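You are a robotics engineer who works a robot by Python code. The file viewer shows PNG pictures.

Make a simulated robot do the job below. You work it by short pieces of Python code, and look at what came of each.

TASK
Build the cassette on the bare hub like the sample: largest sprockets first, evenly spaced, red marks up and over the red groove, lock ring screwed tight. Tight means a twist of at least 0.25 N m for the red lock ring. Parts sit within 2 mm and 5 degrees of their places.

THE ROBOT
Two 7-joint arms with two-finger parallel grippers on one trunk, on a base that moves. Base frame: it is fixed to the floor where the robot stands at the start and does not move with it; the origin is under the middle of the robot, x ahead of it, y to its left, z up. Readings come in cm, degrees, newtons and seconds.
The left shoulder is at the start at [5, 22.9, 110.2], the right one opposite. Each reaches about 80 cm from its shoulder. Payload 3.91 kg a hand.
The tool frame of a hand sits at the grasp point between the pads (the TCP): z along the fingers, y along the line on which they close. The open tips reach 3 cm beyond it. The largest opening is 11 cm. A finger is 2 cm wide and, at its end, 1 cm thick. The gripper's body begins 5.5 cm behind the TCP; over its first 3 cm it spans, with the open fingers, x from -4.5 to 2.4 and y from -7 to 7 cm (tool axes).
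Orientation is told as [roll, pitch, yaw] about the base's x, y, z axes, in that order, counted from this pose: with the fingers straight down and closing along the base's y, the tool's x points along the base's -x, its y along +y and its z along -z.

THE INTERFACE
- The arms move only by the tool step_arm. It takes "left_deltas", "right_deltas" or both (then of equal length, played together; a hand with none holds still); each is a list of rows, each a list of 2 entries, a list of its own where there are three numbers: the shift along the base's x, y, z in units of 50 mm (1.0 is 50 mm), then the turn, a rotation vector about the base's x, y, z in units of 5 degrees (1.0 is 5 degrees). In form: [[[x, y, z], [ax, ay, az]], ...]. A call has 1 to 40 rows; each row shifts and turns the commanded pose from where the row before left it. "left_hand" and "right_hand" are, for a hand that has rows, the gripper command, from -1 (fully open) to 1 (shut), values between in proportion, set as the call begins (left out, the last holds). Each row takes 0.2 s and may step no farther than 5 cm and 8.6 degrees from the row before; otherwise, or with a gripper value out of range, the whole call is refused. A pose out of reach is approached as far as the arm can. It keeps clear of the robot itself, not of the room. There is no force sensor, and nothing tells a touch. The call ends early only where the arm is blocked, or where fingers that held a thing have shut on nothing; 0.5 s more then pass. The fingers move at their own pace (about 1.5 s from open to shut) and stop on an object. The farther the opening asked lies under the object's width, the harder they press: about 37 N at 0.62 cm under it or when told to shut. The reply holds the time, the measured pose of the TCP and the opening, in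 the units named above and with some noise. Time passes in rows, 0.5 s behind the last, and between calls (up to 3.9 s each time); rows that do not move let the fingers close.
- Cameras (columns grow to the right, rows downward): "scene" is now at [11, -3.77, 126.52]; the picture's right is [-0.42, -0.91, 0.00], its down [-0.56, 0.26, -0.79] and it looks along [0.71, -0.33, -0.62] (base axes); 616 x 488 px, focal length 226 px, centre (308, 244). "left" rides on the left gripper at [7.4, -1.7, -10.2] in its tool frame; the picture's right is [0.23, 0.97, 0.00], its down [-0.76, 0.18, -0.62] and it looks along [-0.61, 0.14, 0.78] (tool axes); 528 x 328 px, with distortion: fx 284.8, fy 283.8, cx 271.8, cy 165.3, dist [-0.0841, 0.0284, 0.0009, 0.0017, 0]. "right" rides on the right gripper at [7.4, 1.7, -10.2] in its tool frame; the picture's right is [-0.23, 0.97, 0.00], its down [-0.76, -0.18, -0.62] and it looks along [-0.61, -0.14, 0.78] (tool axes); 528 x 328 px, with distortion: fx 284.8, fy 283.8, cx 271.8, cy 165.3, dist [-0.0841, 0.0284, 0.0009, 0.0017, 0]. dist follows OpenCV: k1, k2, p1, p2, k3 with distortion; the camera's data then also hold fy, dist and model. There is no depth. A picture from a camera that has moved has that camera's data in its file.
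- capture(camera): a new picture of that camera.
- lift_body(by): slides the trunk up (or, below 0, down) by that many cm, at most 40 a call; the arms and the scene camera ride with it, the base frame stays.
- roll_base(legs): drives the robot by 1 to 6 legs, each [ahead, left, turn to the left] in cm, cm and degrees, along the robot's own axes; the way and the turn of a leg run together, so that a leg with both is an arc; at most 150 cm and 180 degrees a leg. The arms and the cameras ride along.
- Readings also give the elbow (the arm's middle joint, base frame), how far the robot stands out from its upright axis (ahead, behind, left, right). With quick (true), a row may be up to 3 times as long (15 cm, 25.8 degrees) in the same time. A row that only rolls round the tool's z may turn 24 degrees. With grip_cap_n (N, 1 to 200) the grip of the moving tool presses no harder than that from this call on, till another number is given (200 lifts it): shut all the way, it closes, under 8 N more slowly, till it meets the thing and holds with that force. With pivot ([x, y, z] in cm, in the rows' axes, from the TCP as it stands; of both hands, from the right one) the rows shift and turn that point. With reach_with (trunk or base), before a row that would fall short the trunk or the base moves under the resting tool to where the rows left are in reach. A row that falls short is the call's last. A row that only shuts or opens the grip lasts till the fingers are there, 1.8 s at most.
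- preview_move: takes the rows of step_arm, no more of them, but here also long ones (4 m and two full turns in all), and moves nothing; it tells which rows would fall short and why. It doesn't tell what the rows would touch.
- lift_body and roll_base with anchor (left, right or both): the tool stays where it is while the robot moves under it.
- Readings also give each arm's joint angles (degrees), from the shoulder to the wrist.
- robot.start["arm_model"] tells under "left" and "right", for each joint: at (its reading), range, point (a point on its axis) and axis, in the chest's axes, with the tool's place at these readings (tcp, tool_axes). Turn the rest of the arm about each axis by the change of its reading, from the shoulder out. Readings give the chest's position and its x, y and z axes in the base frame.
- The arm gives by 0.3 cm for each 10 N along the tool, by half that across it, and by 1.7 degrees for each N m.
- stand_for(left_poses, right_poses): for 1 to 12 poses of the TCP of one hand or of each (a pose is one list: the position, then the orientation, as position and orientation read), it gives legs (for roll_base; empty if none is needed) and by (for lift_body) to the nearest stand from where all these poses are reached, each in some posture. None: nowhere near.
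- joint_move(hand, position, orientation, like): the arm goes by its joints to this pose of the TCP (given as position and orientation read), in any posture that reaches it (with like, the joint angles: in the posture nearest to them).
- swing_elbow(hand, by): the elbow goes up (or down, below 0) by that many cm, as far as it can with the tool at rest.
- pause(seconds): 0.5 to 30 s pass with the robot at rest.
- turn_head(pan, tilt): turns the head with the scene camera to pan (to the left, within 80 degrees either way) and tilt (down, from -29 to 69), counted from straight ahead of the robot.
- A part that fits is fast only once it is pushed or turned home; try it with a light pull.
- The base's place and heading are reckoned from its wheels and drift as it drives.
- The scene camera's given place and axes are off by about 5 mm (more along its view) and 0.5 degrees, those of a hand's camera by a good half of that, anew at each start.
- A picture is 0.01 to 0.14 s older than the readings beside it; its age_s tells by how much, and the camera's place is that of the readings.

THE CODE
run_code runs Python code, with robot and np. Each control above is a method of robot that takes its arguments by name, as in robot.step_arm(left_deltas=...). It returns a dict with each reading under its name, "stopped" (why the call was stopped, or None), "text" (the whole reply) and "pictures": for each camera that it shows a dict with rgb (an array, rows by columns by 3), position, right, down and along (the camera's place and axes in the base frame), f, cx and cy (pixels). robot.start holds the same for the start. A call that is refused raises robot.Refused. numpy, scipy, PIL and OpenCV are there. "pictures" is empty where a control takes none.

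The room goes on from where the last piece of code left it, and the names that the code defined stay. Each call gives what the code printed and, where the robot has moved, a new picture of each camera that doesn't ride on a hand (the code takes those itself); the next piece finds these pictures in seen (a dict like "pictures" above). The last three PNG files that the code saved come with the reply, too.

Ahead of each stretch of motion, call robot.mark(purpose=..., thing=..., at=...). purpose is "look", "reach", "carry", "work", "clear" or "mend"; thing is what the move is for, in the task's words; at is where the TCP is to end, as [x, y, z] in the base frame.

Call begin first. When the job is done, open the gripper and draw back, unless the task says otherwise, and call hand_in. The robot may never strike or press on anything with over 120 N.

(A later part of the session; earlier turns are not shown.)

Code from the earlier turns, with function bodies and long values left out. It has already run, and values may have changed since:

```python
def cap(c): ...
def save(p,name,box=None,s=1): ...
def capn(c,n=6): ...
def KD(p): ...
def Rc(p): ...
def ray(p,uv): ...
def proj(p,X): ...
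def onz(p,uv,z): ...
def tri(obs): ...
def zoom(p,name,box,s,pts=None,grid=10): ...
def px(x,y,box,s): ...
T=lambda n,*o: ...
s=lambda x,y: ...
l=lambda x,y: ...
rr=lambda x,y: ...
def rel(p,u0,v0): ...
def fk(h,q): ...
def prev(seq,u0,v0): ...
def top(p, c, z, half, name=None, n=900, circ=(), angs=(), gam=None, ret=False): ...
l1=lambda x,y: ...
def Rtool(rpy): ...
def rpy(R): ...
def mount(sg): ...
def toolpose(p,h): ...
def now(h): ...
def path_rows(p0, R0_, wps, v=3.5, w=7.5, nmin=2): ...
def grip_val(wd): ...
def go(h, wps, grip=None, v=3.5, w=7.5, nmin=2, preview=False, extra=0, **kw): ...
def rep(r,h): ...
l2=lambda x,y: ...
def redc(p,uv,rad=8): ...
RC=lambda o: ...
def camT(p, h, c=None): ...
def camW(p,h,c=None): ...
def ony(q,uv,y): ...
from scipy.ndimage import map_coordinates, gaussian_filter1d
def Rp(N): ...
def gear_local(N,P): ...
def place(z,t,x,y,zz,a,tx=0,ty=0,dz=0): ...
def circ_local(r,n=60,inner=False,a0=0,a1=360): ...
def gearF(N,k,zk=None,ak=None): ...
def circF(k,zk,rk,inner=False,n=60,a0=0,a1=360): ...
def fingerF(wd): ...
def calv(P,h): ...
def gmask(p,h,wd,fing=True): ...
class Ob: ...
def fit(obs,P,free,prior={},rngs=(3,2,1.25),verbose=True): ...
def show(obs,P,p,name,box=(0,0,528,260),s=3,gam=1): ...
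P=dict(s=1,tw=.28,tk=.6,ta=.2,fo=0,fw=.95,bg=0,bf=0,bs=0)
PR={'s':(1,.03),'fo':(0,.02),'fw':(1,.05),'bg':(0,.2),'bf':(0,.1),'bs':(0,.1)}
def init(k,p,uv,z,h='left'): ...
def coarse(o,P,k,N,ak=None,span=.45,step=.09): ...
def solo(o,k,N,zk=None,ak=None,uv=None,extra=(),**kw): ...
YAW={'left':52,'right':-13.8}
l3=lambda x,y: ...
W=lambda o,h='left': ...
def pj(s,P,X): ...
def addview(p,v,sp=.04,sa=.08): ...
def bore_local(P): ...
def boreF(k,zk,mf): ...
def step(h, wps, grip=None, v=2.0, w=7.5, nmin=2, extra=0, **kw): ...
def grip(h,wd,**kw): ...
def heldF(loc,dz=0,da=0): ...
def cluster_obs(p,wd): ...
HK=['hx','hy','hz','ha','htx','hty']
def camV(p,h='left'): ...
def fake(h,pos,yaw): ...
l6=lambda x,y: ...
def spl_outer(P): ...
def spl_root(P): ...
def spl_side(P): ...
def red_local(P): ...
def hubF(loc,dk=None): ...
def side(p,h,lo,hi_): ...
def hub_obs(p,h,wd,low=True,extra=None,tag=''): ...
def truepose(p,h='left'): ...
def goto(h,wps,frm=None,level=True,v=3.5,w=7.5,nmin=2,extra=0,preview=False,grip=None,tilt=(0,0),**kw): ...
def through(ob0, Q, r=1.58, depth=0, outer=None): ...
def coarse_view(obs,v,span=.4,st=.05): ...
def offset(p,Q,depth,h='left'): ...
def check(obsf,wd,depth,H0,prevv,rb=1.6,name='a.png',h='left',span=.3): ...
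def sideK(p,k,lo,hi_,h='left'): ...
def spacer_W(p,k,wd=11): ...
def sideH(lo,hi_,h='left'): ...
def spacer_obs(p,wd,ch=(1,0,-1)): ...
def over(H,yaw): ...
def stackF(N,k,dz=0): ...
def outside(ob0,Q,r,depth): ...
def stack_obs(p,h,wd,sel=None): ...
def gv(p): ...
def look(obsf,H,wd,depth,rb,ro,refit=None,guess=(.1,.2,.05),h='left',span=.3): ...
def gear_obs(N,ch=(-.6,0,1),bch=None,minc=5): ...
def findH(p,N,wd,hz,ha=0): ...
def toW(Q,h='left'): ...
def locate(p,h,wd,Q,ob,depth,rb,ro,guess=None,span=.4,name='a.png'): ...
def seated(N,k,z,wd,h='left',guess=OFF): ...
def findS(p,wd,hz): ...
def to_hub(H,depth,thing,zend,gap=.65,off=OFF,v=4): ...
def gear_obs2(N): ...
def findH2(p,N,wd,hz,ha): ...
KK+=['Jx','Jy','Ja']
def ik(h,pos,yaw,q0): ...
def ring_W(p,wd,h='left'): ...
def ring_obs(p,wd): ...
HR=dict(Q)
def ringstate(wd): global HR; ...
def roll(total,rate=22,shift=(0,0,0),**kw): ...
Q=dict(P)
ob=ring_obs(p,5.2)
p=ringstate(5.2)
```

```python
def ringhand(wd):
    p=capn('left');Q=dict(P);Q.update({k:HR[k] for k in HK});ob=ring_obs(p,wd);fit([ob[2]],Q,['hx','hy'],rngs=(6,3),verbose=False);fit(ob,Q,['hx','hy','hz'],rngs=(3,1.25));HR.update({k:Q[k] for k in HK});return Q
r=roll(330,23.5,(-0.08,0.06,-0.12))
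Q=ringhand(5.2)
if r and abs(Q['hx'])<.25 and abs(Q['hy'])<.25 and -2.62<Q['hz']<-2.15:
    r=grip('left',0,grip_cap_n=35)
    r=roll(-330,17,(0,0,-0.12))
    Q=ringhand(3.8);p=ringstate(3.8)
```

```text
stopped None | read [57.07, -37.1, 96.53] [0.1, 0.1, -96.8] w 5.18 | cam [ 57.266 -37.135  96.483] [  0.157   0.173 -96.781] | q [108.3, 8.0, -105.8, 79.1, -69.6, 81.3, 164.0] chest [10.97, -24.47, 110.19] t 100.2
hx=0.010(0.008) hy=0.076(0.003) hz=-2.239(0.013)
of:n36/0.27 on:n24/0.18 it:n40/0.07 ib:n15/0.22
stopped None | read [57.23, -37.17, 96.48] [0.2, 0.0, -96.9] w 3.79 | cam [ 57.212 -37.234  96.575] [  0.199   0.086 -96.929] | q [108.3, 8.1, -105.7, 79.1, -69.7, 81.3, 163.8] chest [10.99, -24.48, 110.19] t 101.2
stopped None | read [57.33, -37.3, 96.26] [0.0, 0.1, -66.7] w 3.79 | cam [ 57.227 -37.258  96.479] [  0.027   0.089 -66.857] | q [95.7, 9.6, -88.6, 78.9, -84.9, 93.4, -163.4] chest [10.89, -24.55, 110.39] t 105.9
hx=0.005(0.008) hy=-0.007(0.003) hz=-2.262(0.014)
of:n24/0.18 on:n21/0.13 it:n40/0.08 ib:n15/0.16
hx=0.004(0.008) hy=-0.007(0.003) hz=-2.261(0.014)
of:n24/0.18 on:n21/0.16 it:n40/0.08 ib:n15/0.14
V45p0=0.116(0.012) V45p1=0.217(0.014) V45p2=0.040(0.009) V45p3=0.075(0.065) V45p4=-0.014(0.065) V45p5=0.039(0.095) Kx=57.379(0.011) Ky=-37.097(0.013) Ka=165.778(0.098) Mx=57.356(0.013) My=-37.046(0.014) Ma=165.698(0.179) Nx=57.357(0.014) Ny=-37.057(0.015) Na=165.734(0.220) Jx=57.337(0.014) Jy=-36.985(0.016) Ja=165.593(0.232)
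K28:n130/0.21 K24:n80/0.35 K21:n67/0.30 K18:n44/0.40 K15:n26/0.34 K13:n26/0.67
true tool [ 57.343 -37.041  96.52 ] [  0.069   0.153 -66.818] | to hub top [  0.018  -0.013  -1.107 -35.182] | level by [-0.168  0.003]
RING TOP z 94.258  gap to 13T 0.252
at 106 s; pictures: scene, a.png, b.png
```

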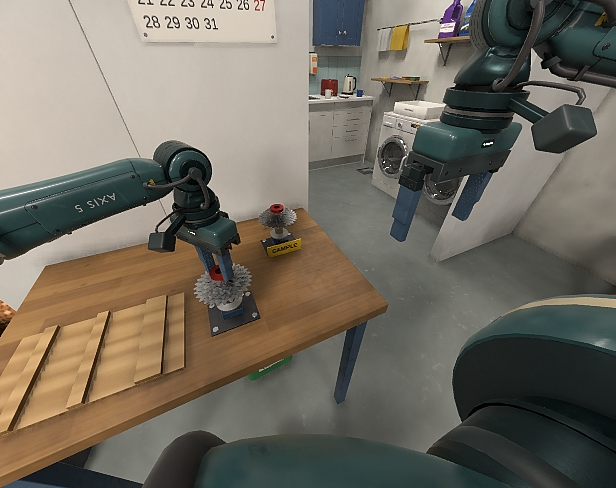

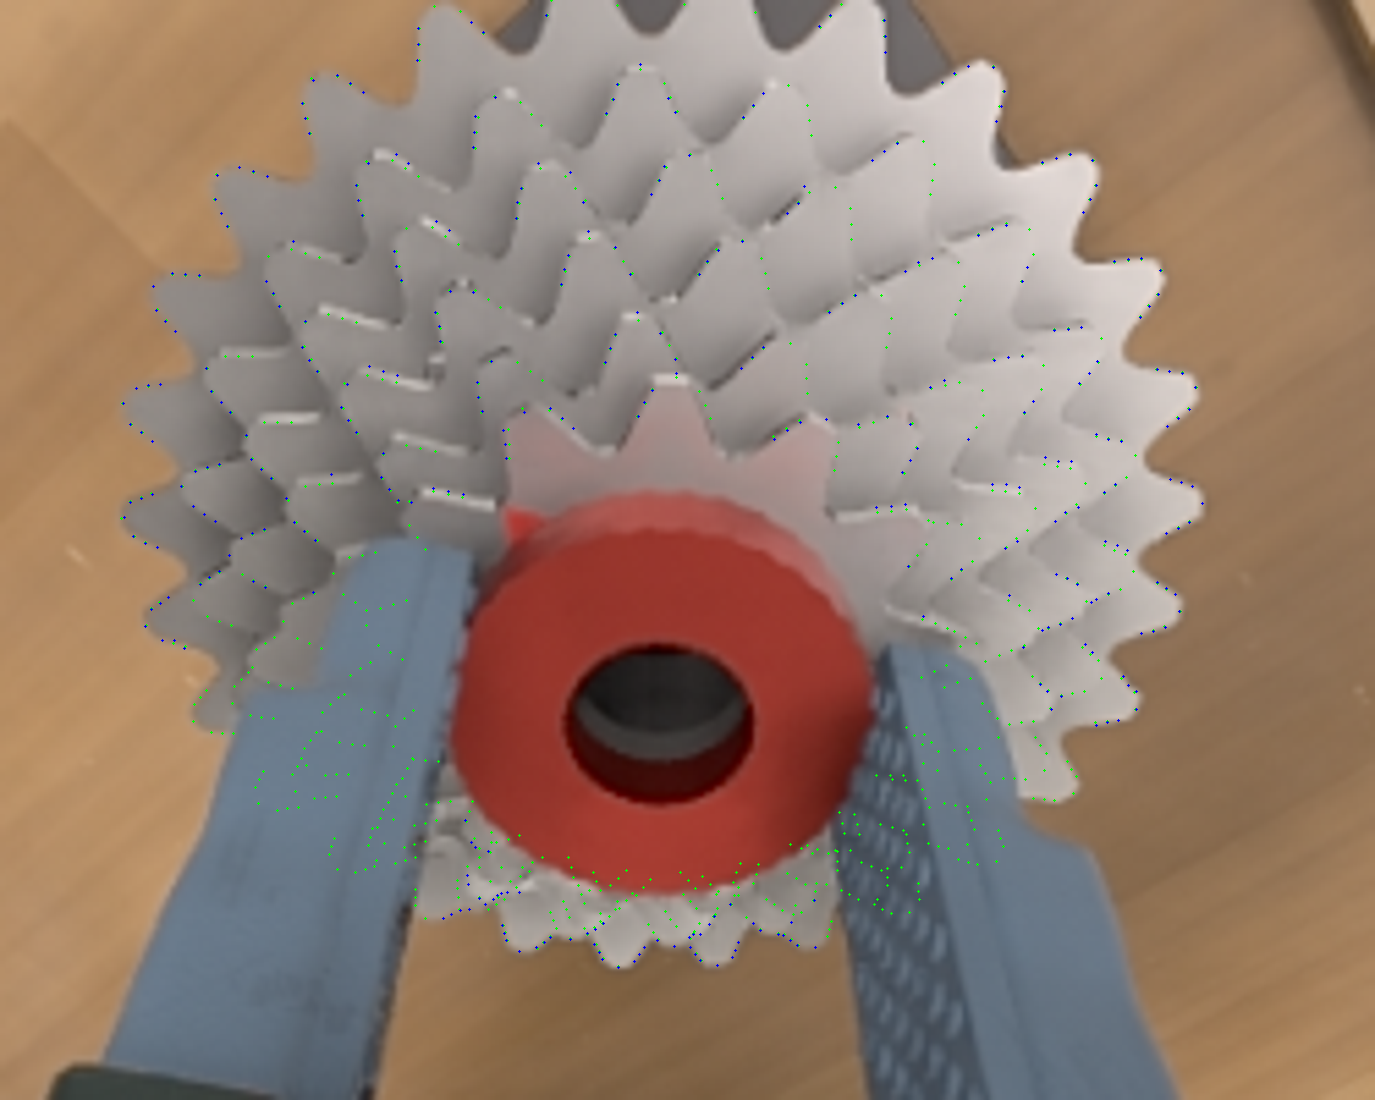

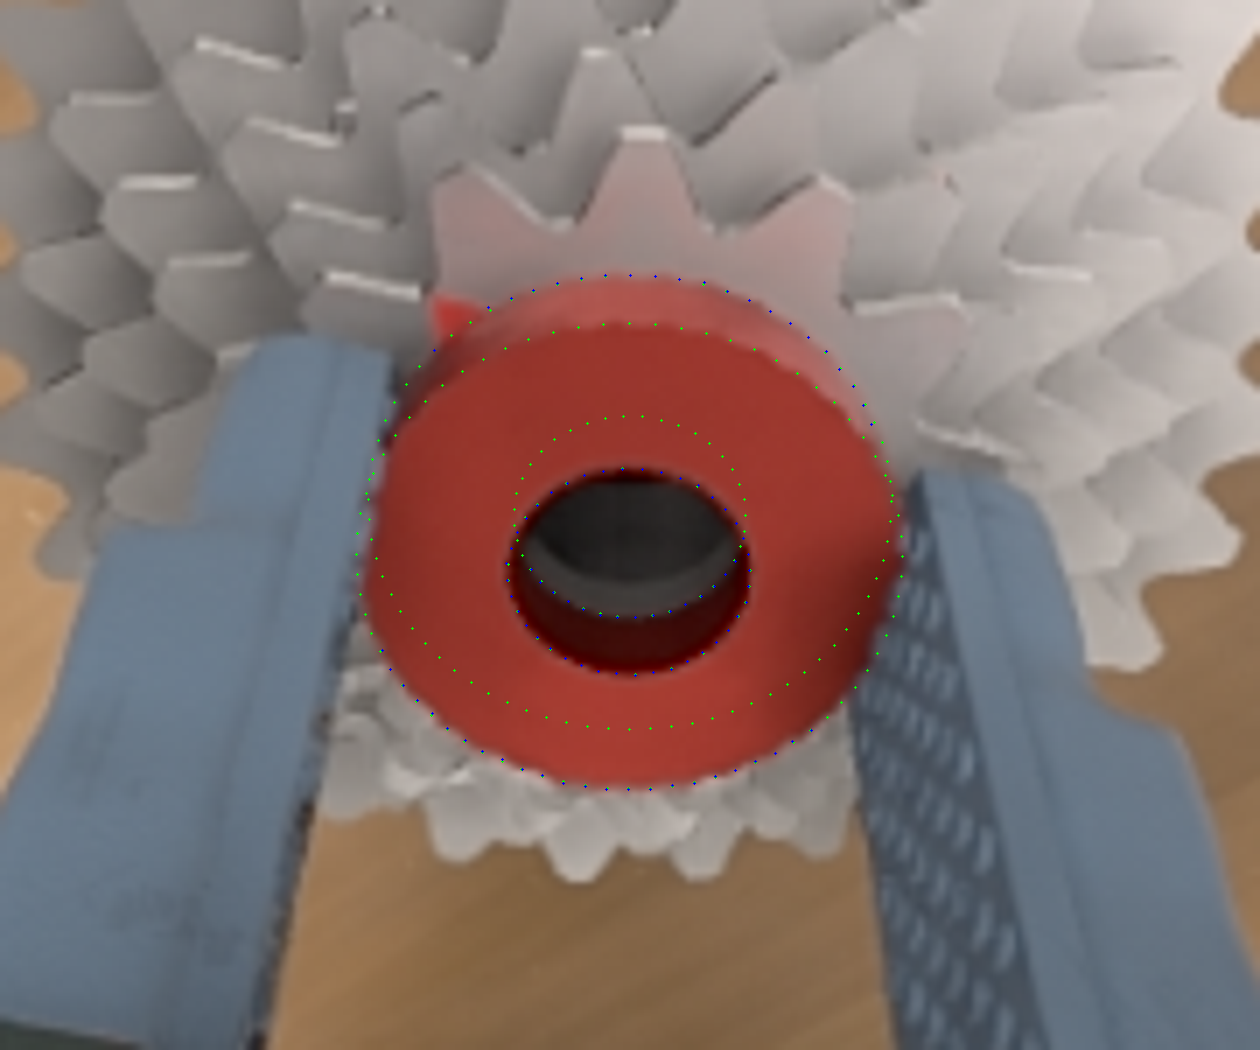

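```python
def regrip(hz=-2.38,cap_=35,ang=330):
    r=grip('left',5.2);Q=ringhand(5.2);d=toW(Q)*.7
    r=roll(ang,23.5,(d[0],d[1],(Q['hz']-hz)*.8+.05))
    Q=ringhand(5.2)
    if r and abs(Q['hx'])<.25 and abs(Q['hy'])<.25 and -2.62<Q['hz']<-2.2:
        return grip('left',0,grip_cap_n=cap_)
if regrip():
    r=roll(-330,17,(0,0,-0.09))
    Q=ringhand(3.8);p=ringstate(3.8)
```

```text
stopped None | read [57.14, -37.22, 96.29] [0.0, 0.0, -66.7] w 5.19 | cam [ 57.157 -37.257  96.622] [ -0.153   0.03  -66.811] | q [95.7, 9.7, -88.6, 79.2, -84.9, 93.4, -163.2] chest [10.87, -24.54, 110.38] t 106.4
hx=0.098(0.008) hy=0.065(0.003) hz=-2.274(0.012)
of:n36/0.17 on:n25/0.24 it:n40/0.09 ib:n15/0.32
stopped None | read [57.24, -37.16, 96.51] [-0.2, 0.2, -96.8] w 5.19 | cam [ 57.243 -37.173  96.644] [ -0.111   0.328 -96.847] | q [107.8, 8.1, -105.0, 78.8, -70.0, 82.0, 163.9] chest [10.95, -24.58, 110.12] t 110.2
hx=0.046(0.007) hy=0.103(0.003) hz=-2.443(0.012)
of:n36/0.18 on:n25/0.15 it:n40/0.07 ib:n15/0.16
stopped None | read [57.32, -37.22, 96.61] [-0.1, 0.2, -96.7] w 3.78 | cam [ 57.299 -37.188  96.717] [ -0.129   0.226 -96.684] | q [107.8, 8.0, -105.1, 78.7, -70.1, 82.0, 164.0] chest [10.97, -24.57, 110.12] t 110.9
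stopped None | read [57.23, -37.19, 96.31] [-0.1, 0.2, -67.0] w 3.77 | cam [ 57.257 -37.272  96.537] [ -0.027   0.332 -66.991] | q [95.5, 9.4, -87.7, 78.6, -85.2, 94.4, -163.7] chest [10.83, -24.41, 110.08] t 115.7
hx=0.050(0.008) hy=-0.005(0.003) hz=-2.446(0.014)
of:n24/0.11 on:n21/0.14 it:n40/0.11 ib:n15/0.19
hx=0.050(0.008) hy=-0.005(0.003) hz=-2.447(0.014)
of:n24/0.10 on:n21/0.14 it:n40/0.10 ib:n15/0.16
V46p0=0.081(0.013) V46p1=0.245(0.016) V46p2=0.056(0.009) V46p3=0.025(0.065) V46p4=-0.070(0.067) V46p5=0.022(0.094) Kx=57.385(0.011) Ky=-37.112(0.015) Ka=165.915(0.098) Mx=57.345(0.013) My=-37.057(0.016) Ma=165.529(0.148) Nx=57.343(0.017) Ny=-37.018(0.017) Na=165.753(0.301) Jx=57.346(0.014) Jy=-36.990(0.017) Ja=166.035(0.221)
K28:n132/0.16 K24:n82/0.46 K21:n64/0.29 K18:n46/0.49 K15:n32/0.77 K13:n27/0.60
true tool [ 57.338 -37.027  96.592] [  0.046   0.327 -66.969] | to hub top [  0.007   0.008  -0.994 -35.031] | level by [-0.319 -0.085]
RING TOP z 94.146  gap to 13T 0.139
at 116 s; pictures: scene, a.png, b.png
```

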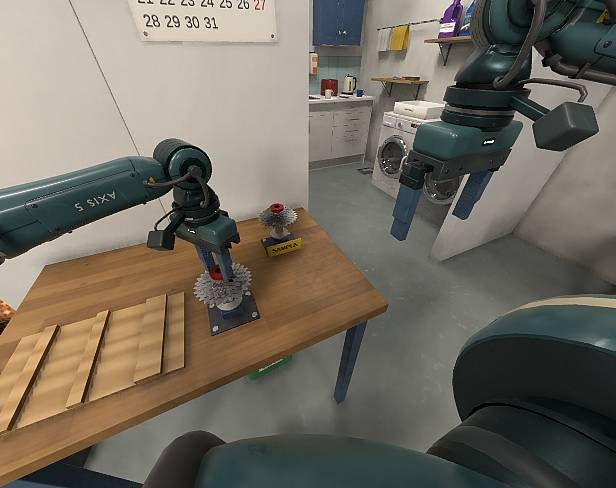

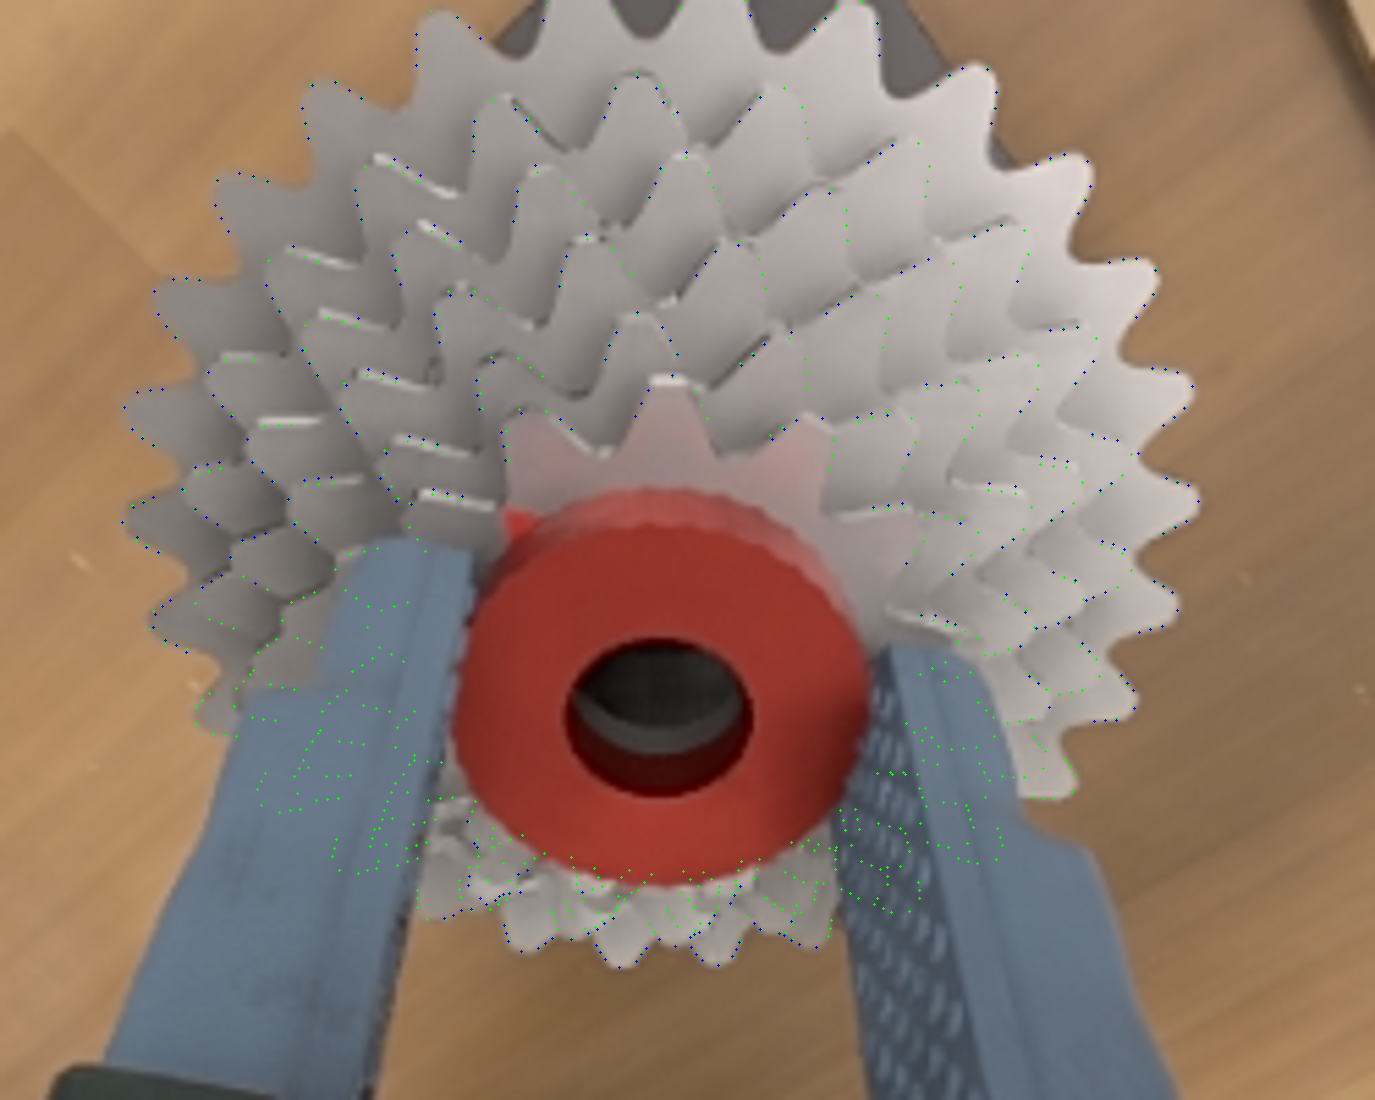

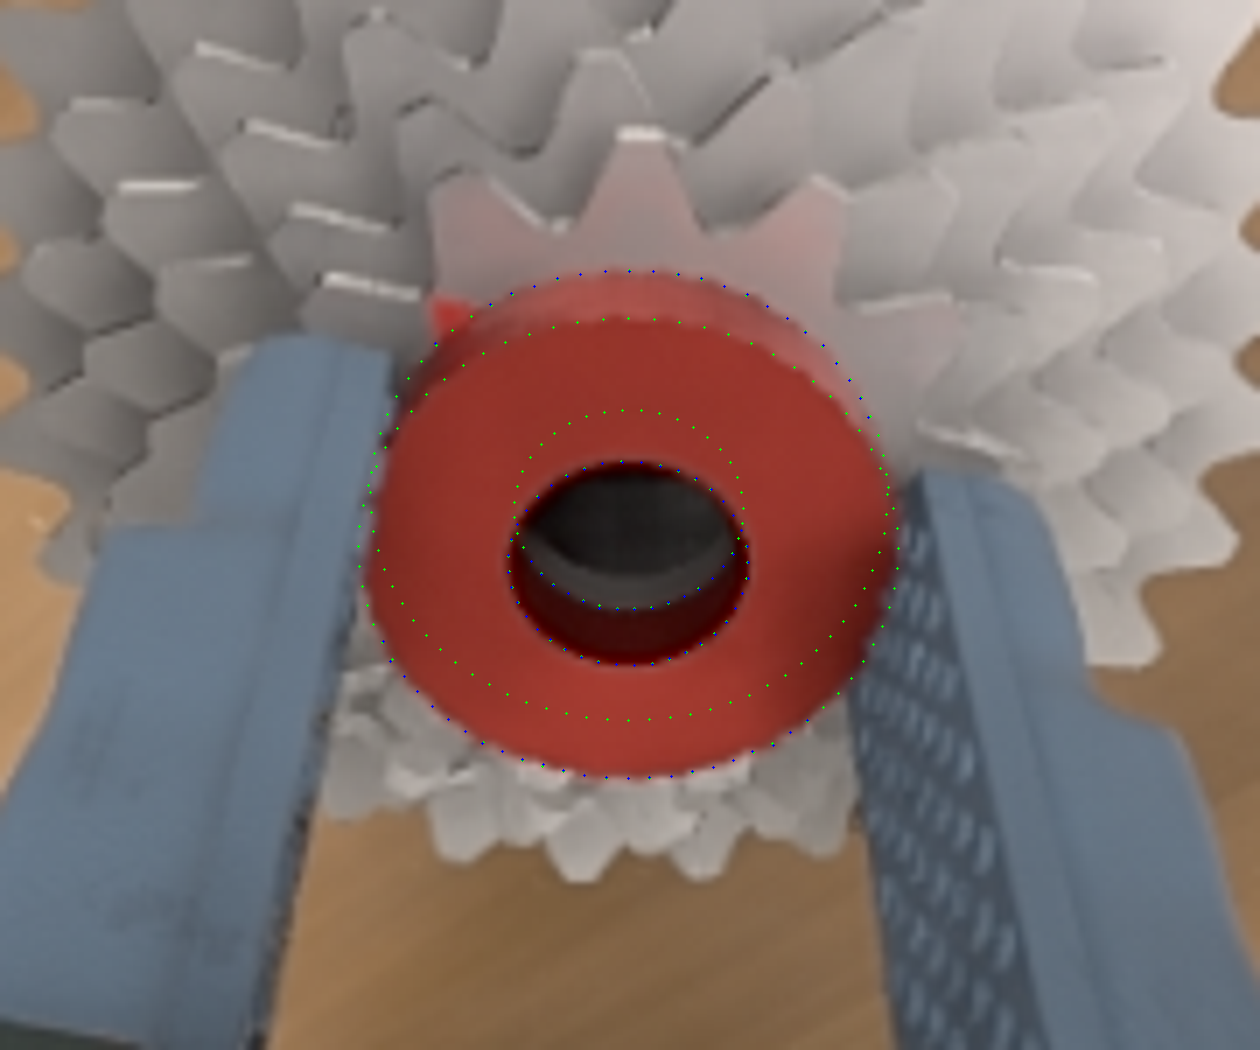

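```python
def knurl(p,Q,h='left'):
    # phase of the rim's knurl in the hand frame
    o=ring_obs(p,5.2)[0];res={}
    a=np.radians(np.arange(-50,50,.25)+13);rr=np.arange(1.8,2.12,.005)
    X=np.stack([Q['hx']+rr[None]*np.cos(a)[:,None],Q['hy']+rr[None]*np.sin(a)[:,None],np.full((len(a),len(rr)),Q['hz'])],-1)
    uv=o.pj(Q,X.reshape(-1,3));I=map_coordinates(p['rgb'][...,1],[uv[:,1],uv[:,0]],order=3).reshape(len(a),-1)
    s_=((I-I[:,:6].mean(1)[:,None])/(I[:,-6:].mean(1)-I[:,:6].mean(1))[:,None]).sum(1);s_=s_-gaussian_filter1d(s_,25)
    for n in range(24,73):res[n]=(s_*np.hanning(len(a))*np.exp(-1j*n*a)).sum()
    return res
k_=knurl(p,Q);print(sorted([(round(abs(v),1),n) for n,v in k_.items()])[-5:])
if regrip(cap_=20):
    Qa=ringhand(3.8);pa=capn('left');ka=knurl(pa,Qa)
    r=roll(-330,14,(0,0,-0.09))
    Q=ringhand(3.8);p=ringstate(3.8);kb=knurl(p,Q);n=max(k_,key=lambda n:abs(k_[n]));print(n,[np.degrees(-np.angle(k[n]))/n for k in (k_,ka,kb)])
```

```text
[(np.float64(308.1), 33), (np.float64(377.3), 37), (np.float64(377.5), 34), (np.float64(417.5), 35), (np.float64(418.3), 36)]
stopped None | read [57.23, -37.35, 96.4] [-0.1, 0.2, -67.1] w 5.18 | cam [ 57.151 -37.346  96.68 ] [ -0.063   0.221 -67.159] | q [95.5, 9.3, -87.7, 78.6, -85.2, 94.4, -163.7] chest [10.82, -24.43, 110.08] t 116.2
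hx=-0.007(0.008) hy=0.121(0.003) hz=-2.449(0.012)
of:n36/0.11 on:n23/0.16 it:n40/0.15 ib:n15/0.23
stopped None | read [57.34, -37.22, 96.4] [0.0, 0.1, -96.8] w 5.18 | cam [ 57.442 -37.146  96.624] [  0.017   0.208 -96.781] | q [107.7, 8.2, -105.0, 78.8, -70.3, 81.9, 163.9] chest [10.87, -24.46, 110.11] t 120.2
hx=0.056(0.007) hy=-0.042(0.002) hz=-2.449(0.011)
of:n36/0.12 on:n25/0.08 it:n40/0.10 ib:n15/0.19
stopped None | read [57.31, -37.22, 96.41] [0.0, 0.1, -96.8] w 3.81 | cam [ 57.414 -37.146  96.623] [ -0.017   0.206 -96.794] | q [107.7, 8.2, -105.0, 78.8, -70.3, 81.9, 163.9] chest [10.87, -24.45, 110.11] t 121.6
hx=0.047(0.008) hy=-0.005(0.003) hz=-2.452(0.013)
of:n24/0.19 on:n23/0.14 it:n40/0.10 ib:n15/0.20
stopped None | read [57.36, -37.29, 96.35] [-0.2, 0.1, -67.1] w 3.81 | cam [ 57.336 -37.115  96.495] [  0.009   0.194 -67.146] | q [95.3, 9.5, -88.0, 78.8, -85.3, 94.0, -163.8] chest [10.85, -24.44, 110.15] t 127.0
hx=0.048(0.008) hy=-0.005(0.003) hz=-2.459(0.013)
of:n24/0.11 on:n21/0.15 it:n40/0.10 ib:n15/0.23
hx=0.047(0.008) hy=-0.005(0.003) hz=-2.458(0.014)
of:n24/0.14 on:n21/0.12 it:n40/0.10 ib:n15/0.20
V47p0=-0.007(0.012) V47p1=0.105(0.014) V47p2=0.019(0.009) V47p3=-0.014(0.064) V47p4=-0.047(0.066) V47p5=0.012(0.094) Kx=57.378(0.011) Ky=-37.100(0.013) Ka=165.763(0.098) Mx=57.340(0.013) My=-37.042(0.015) Ma=165.445(0.174) Nx=57.361(0.016) Ny=-37.002(0.016) Na=166.284(0.281) Jx=57.351(0.013) Jy=-37.047(0.016) Ja=165.971(0.245)
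K28:n132/0.17 K24:n89/0.41 K21:n68/0.32 K18:n46/0.58 K15:n27/0.60 K13:n25/0.47
true tool [ 57.329 -37.009  96.514] [  0.046   0.162 -67.133] | to hub top [  0.015  -0.005  -0.904 -34.867] | level by [-0.167 -0.02 ]
RING TOP z 94.056  gap to 13T 0.049
36 [np.float64(0.382756804342582), np.float64(0.8393906378323925), np.float64(0.45394369664813106)]
at 127 s; pictures: scene, a.png, b.png
```

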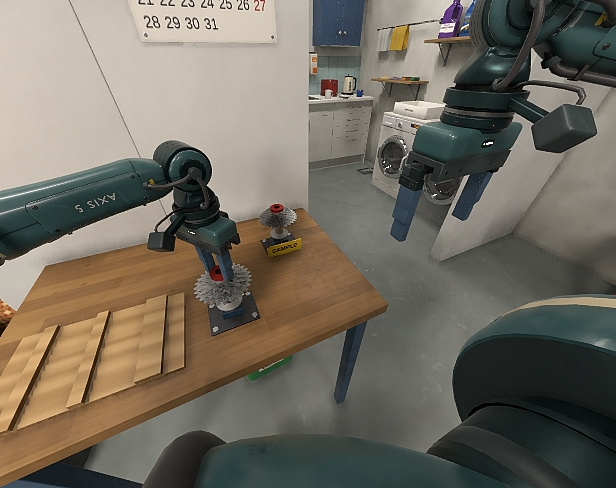

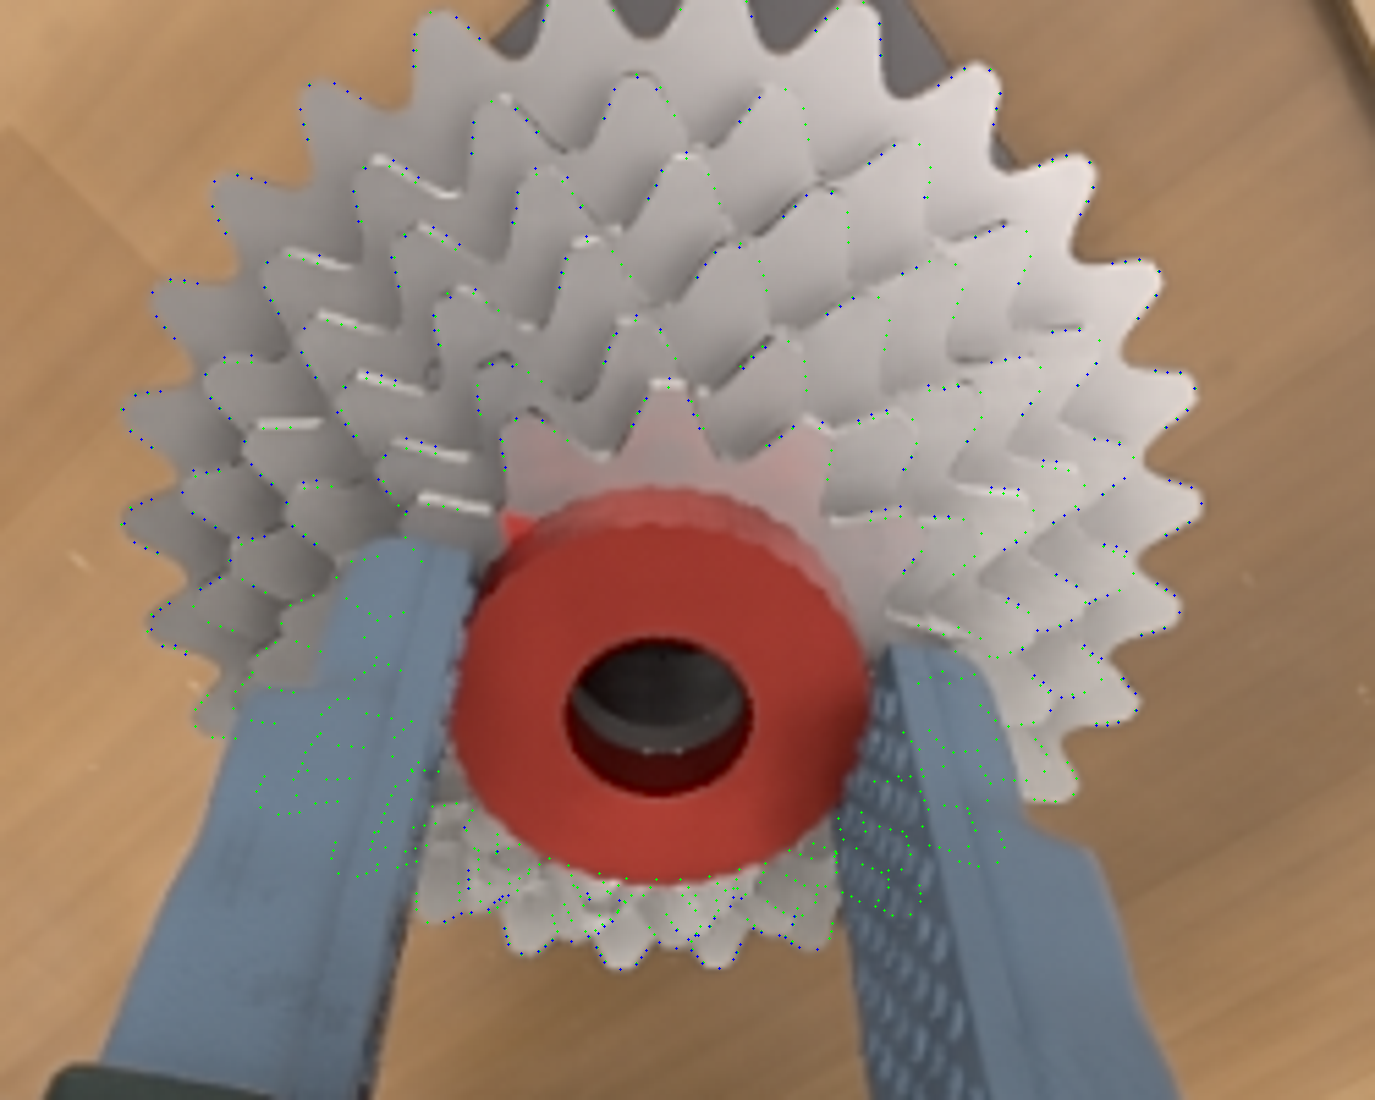

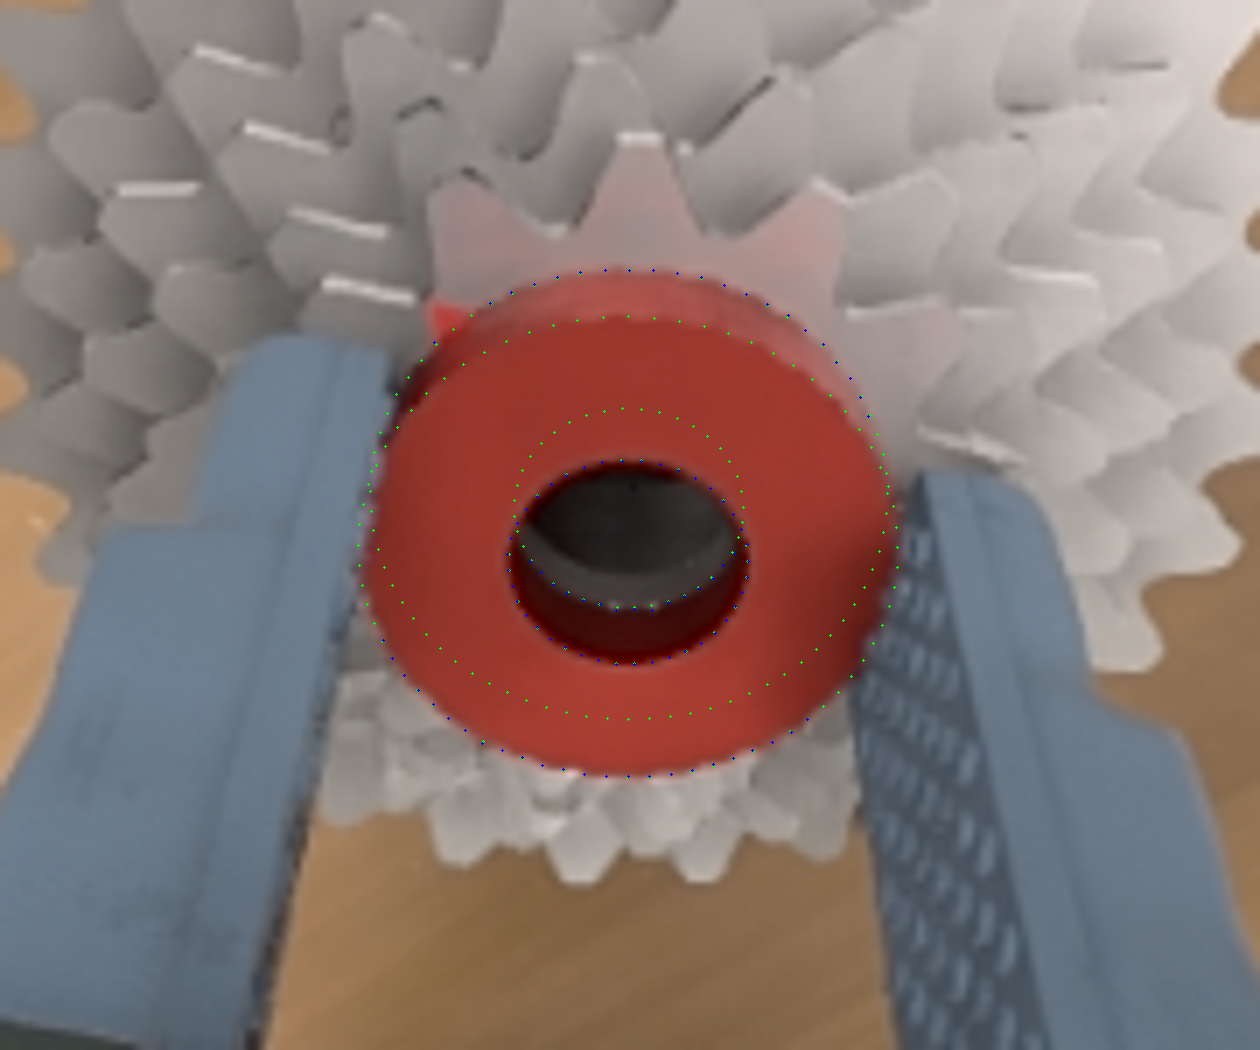

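```python
def kstate(r):
    p=capn('left');Q=dict(P);Q.update({k:HR[k] for k in HK});ob=ring_obs(p,3.9);fit([ob[2]],Q,['hx','hy'],rngs=(6,3),verbose=False);fit(ob,Q,['hx','hy','hz'],rngs=(3,1.25),verbose=False);HR.update({k:Q[k] for k in HK})
    k=knurl(p,Q)[36];ph=np.degrees(-np.angle(k))/36
    print('   yaw cmd %.1f read %.1f  knurl %.2f (amp %.0f) width %.2f  ring in hand'%(YAW['left'],r['left_orientation'][2]%360,ph,abs(k),r['left_grip_width']),np.round([Q['hx'],Q['hy'],Q['hz']],3));return ph,p
r=regrip(cap_=35)
if r:
    YAW['left']=r['left_orientation'][2]%360
    ph0,p=kstate(r)
    r=roll(-135,12,(0,0,-0.04));ph,p=kstate(r);zoom(p,'a.png',(180,50,360,200),7)
```

```text
stopped None | read [57.29, -37.24, 96.38] [-0.1, 0.2, -67.2] w 5.21 | cam [ 57.413 -37.215  96.548] [ -0.075   0.156 -67.254] | q [95.3, 9.4, -88.0, 78.5, -85.3, 94.0, -164.1] chest [10.87, -24.46, 110.15] t 127.5
hx=-0.037(0.007) hy=-0.080(0.003) hz=-2.462(0.012)
of:n36/0.10 on:n25/0.16 it:n40/0.09 ib:n15/0.22
stopped None | read [57.28, -37.33, 96.3] [0.2, -0.1, -96.8] w 5.21 | cam [ 57.255 -37.312  96.392] [  0.182   0.028 -96.793] | q [107.3, 8.3, -104.6, 79.0, -70.9, 82.0, 164.2] chest [10.87, -24.46, 110.11] t 131.3
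hx=0.010(0.007) hy=0.001(0.003) hz=-2.487(0.011)
of:n36/0.12 on:n25/0.11 it:n40/0.11 ib:n15/0.08
stopped None | read [57.28, -37.33, 96.3] [0.2, -0.1, -96.7] w 3.75 | cam [ 57.251 -37.321  96.402] [  0.165   0.025 -96.725] | q [107.3, 8.3, -104.5, 79.0, -70.9, 82.0, 164.2] chest [10.87, -24.45, 110.11] t 132.0
   yaw cmd 263.3 read 263.3  knurl 0.84 (amp 214) width 3.75  ring in hand [ 0.004 -0.003 -2.49 ]
stopped None | read [57.25, -37.28, 96.25] [0.0, -0.1, 128.7] w 3.76 | cam [ 57.276 -37.113  96.374] [ -0.075   0.029 128.706] | q [100.3, 9.5, -94.9, 79.0, -79.4, 89.0, 31.5] chest [10.85, -24.45, 110.11] t 134.8
   yaw cmd 128.3 read 128.7  knurl -0.11 (amp 323) width 3.76  ring in hand [-0.037  0.002 -2.484]
at 135 s; pictures: scene, a.png
```

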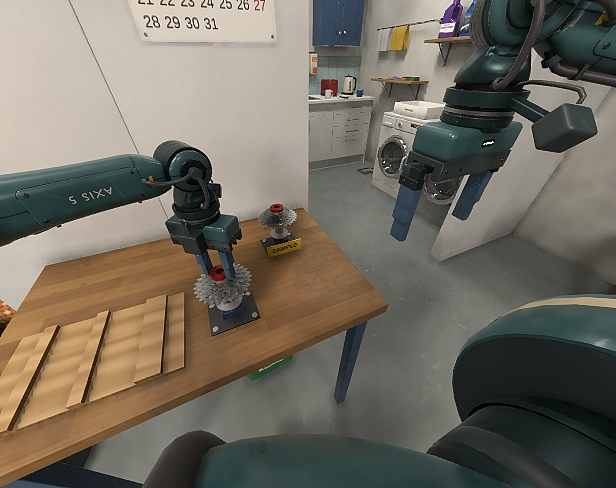

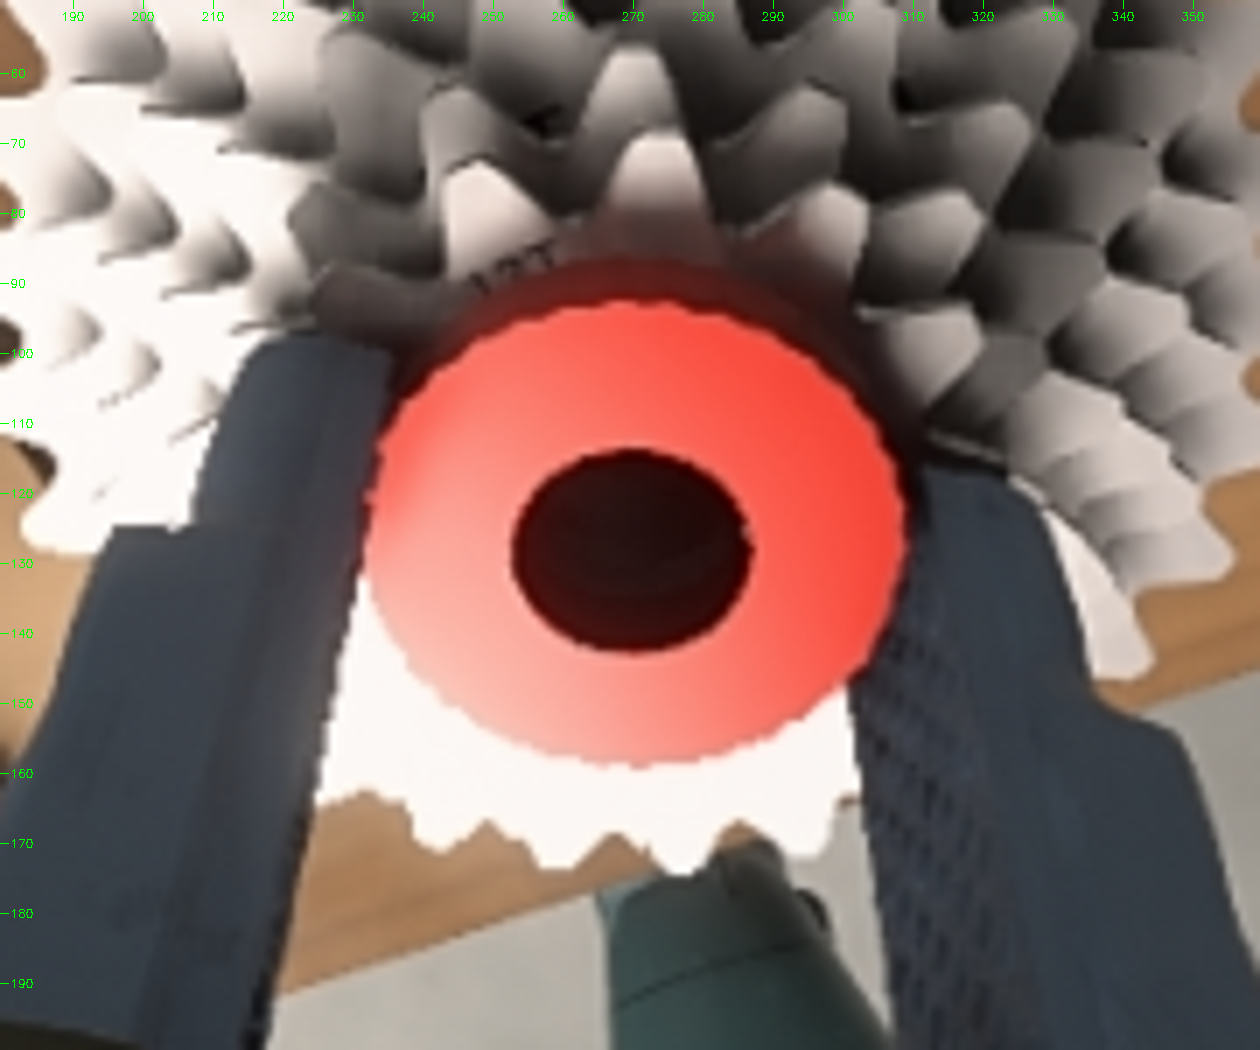

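```python
r=step('left',[(0,0,-0.01,-35)],w=7);ph,p=kstate(r);zoom(p,'a.png',(180,50,360,200),7)
```

```text
stopped None | read [57.29, -37.33, 96.26] [0.0, 0.0, 94.0] w 3.8 | cam [ 57.311 -37.167  96.447] [-0.057  0.09  93.825] | q [99.0, 9.6, -93.0, 79.0, -81.0, 90.2, -3.1] chest [10.87, -24.49, 110.11] t 136.4
   yaw cmd 93.3 read 94.0  knurl 4.90 (amp 316) width 3.80  ring in hand [ 0.048  0.003 -2.482]
at 136 s; pictures: scene, a.png
```

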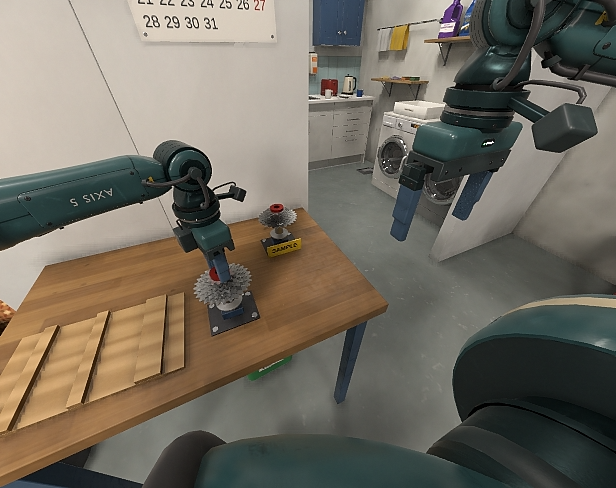

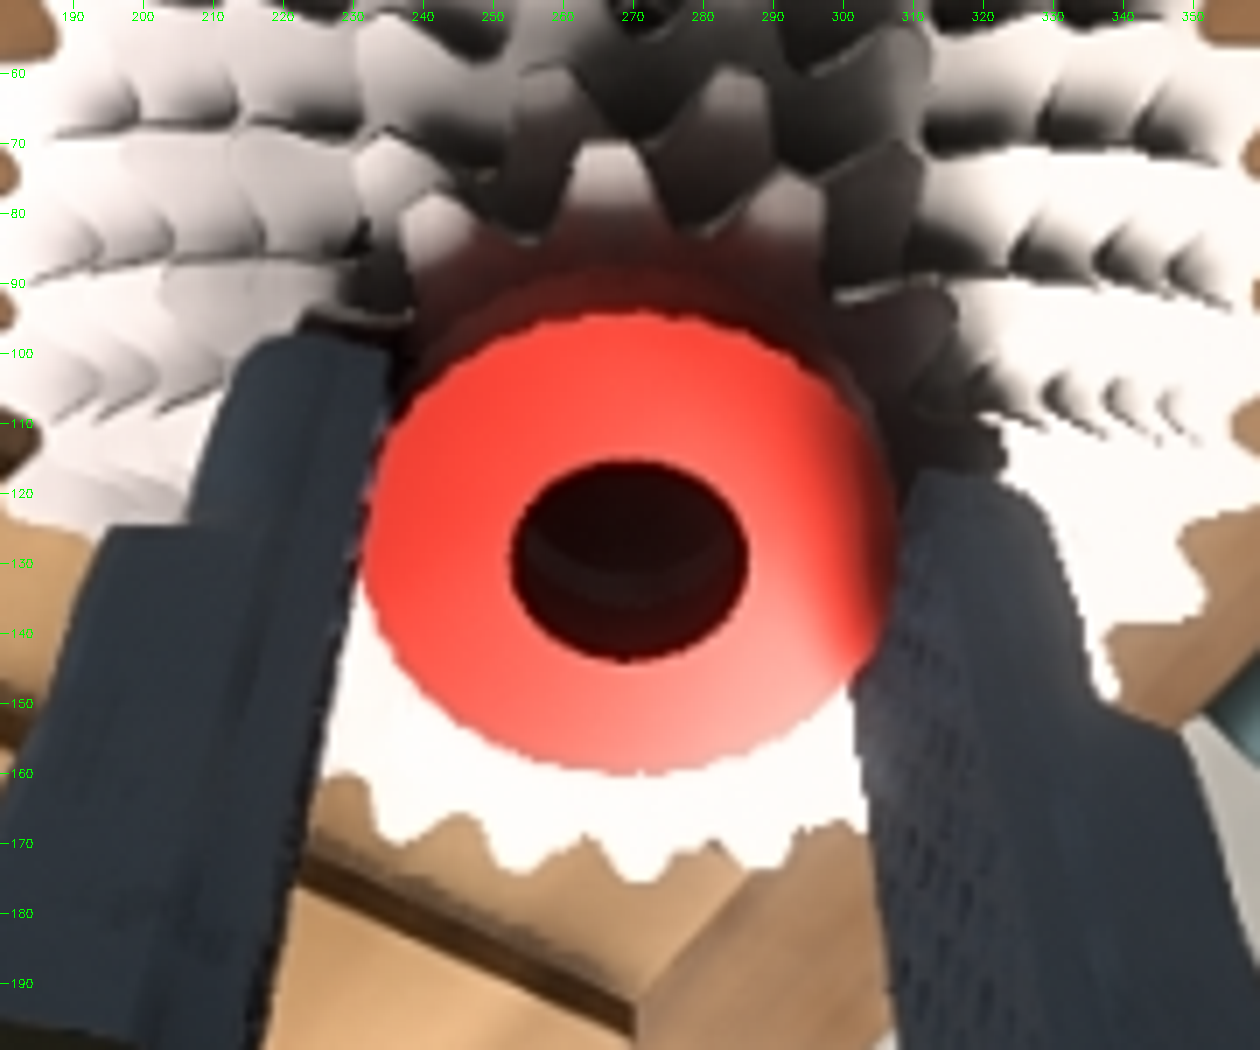

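```python
def yaw_in_view(p,wd):
    Q=dict(P);Q.update({k:HR[k] for k in HK});ob=ring_obs(p,wd)
    t,R=toolpose(p,'left');Q2=dict(P);Q2.update(hx=HR['hx'],hy=HR['hy'],hz=HR['hz']-2.27,ha=(165.9-rpy(R)[2]),htx=0,hty=0)
    o=Ob(p,'left',heldF(lambda Q:gear_local(28,Q),-1,180/28),'H',ch=(-.6,0,1),wd=wd,sel=outside(ob[0],Q,2,.8),name='28')
    fit([o],Q2,['hx','hy','hz','ha'],verbose=False);return 165.9-Q2['ha'],Q2['hz']
y1,_=yaw_in_view(p,3.8);ph1=ph
r=step('left',[(0,0,0,-13)],w=4,grip_cap_n=200,grip=0);ph,p=kstate(r);y2,_=yaw_in_view(p,3.8)
print('hand turned',y2-y1,'knurl shift in hand (mod 10)',(ph-ph1)%10,'ring turned (mod 10)',((y2-y1)+(ph-ph1)+5)%10-5)
```

```text
stopped None | read [57.3, -37.29, 96.25] [0.0, 0.0, 80.4] w 3.88 | cam [ 57.245 -37.188  96.596] [ 0.014 -0.044 80.49 ] | q [98.5, 9.6, -92.4, 78.9, -81.5, 90.7, -16.5] chest [10.87, -24.45, 110.11] t 137.6
   yaw cmd 80.3 read 80.4  knurl -1.28 (amp 194) width 3.88  ring in hand [-0.018 -0.001 -2.455]
hand turned -13.521982700895109 knurl shift in hand (mod 10) 3.8211504117287234 ring turned (mod 10) 0.2991677108336148
at 138 s; pictures: scene
```

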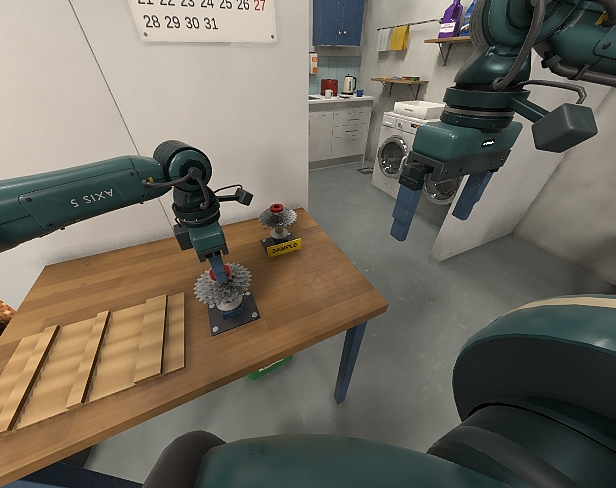

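```python
robot.mark(purpose='clear',thing='red lock ring',at=[52,-18,108])
r=grip('left',11)
ph3,p=kstate(r);y3,_=yaw_in_view(p,11);print('spring back',y3-y2,'ring turned',((y3-y2)+(ph3-ph)+5)%10-5)
p=ringstate(11)
Q=dict(P);Q.update({k:HR[k] for k in HK});ob=ring_obs(p,11);Hh=stack_obs(p,'left',11,outside(ob[0],Q,2,.8))
Q=dict(P);fit(Hh,Q,KK+['Mz','Nz','Jz'],PR,rngs=(1.5,1.25))
```

```text
stopped None | read [57.28, -37.29, 96.25] [-0.1, -0.1, 80.2] w 11.04 | cam [ 57.377 -37.254  96.511] [-0.02   0.062 80.121] | q [98.5, 9.6, -92.4, 78.9, -81.6, 90.7, -16.9] chest [10.87, -24.45, 110.11] t 138.7
   yaw cmd 80.3 read 80.2  knurl -0.86 (amp 277) width 11.04  ring in hand [-0.012 -0.015 -2.453]
spring back -0.4625089166208767 ring turned -0.0388289834439961
hx=-0.010(0.008) hy=-0.015(0.003) hz=-2.457(0.014)
of:n36/0.27 on:n27/0.26 it:n40/0.14 ib:n6/0.12
V48p0=-0.017(0.012) V48p1=0.206(0.011) V48p2=-0.037(0.008) V48p3=-0.057(0.056) V48p4=-0.030(0.057) V48p5=0.010(0.093) Kx=57.376(0.011) Ky=-37.080(0.011) Ka=165.984(0.096) Mx=57.352(0.012) My=-37.057(0.011) Ma=165.731(0.119) Nx=57.357(0.012) Ny=-37.044(0.011) Na=165.909(0.131) Jx=57.351(0.012) Jy=-37.048(0.011) Ja=165.923(0.142)
K28:n172/0.17 K24:n90/0.34 K21:n82/0.21 K18:n61/0.26 K15:n52/0.26 K13:n50/0.27
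true tool [ 57.36  -37.048  96.474] [-0.059  0.113 80.131] | to hub top [ -0.017   0.013  -0.866 177.869] | level by [0.121 0.039]
RING TOP z 94.017  gap to 13T 0.011
Kx=57.376(0.002) Ky=-37.080(0.002) Ka=165.985(0.020) Mx=57.344(0.005) My=-37.030(0.011) Ma=165.764(0.070) Nx=57.356(0.006) Ny=-37.033(0.015) Na=165.915(0.096) Jx=57.353(0.005) Jy=-37.026(0.015) Ja=165.919(0.109) Mz=92.176(0.026) Nz=92.704(0.036) Jz=93.183(0.032)
K28:n171/0.17 K24:n90/0.34 K21:n82/0.21 K18:n63/0.19 K15:n52/0.26 K13:n51/0.28
at 139 s; pictures: scene, a.png, b.png
```

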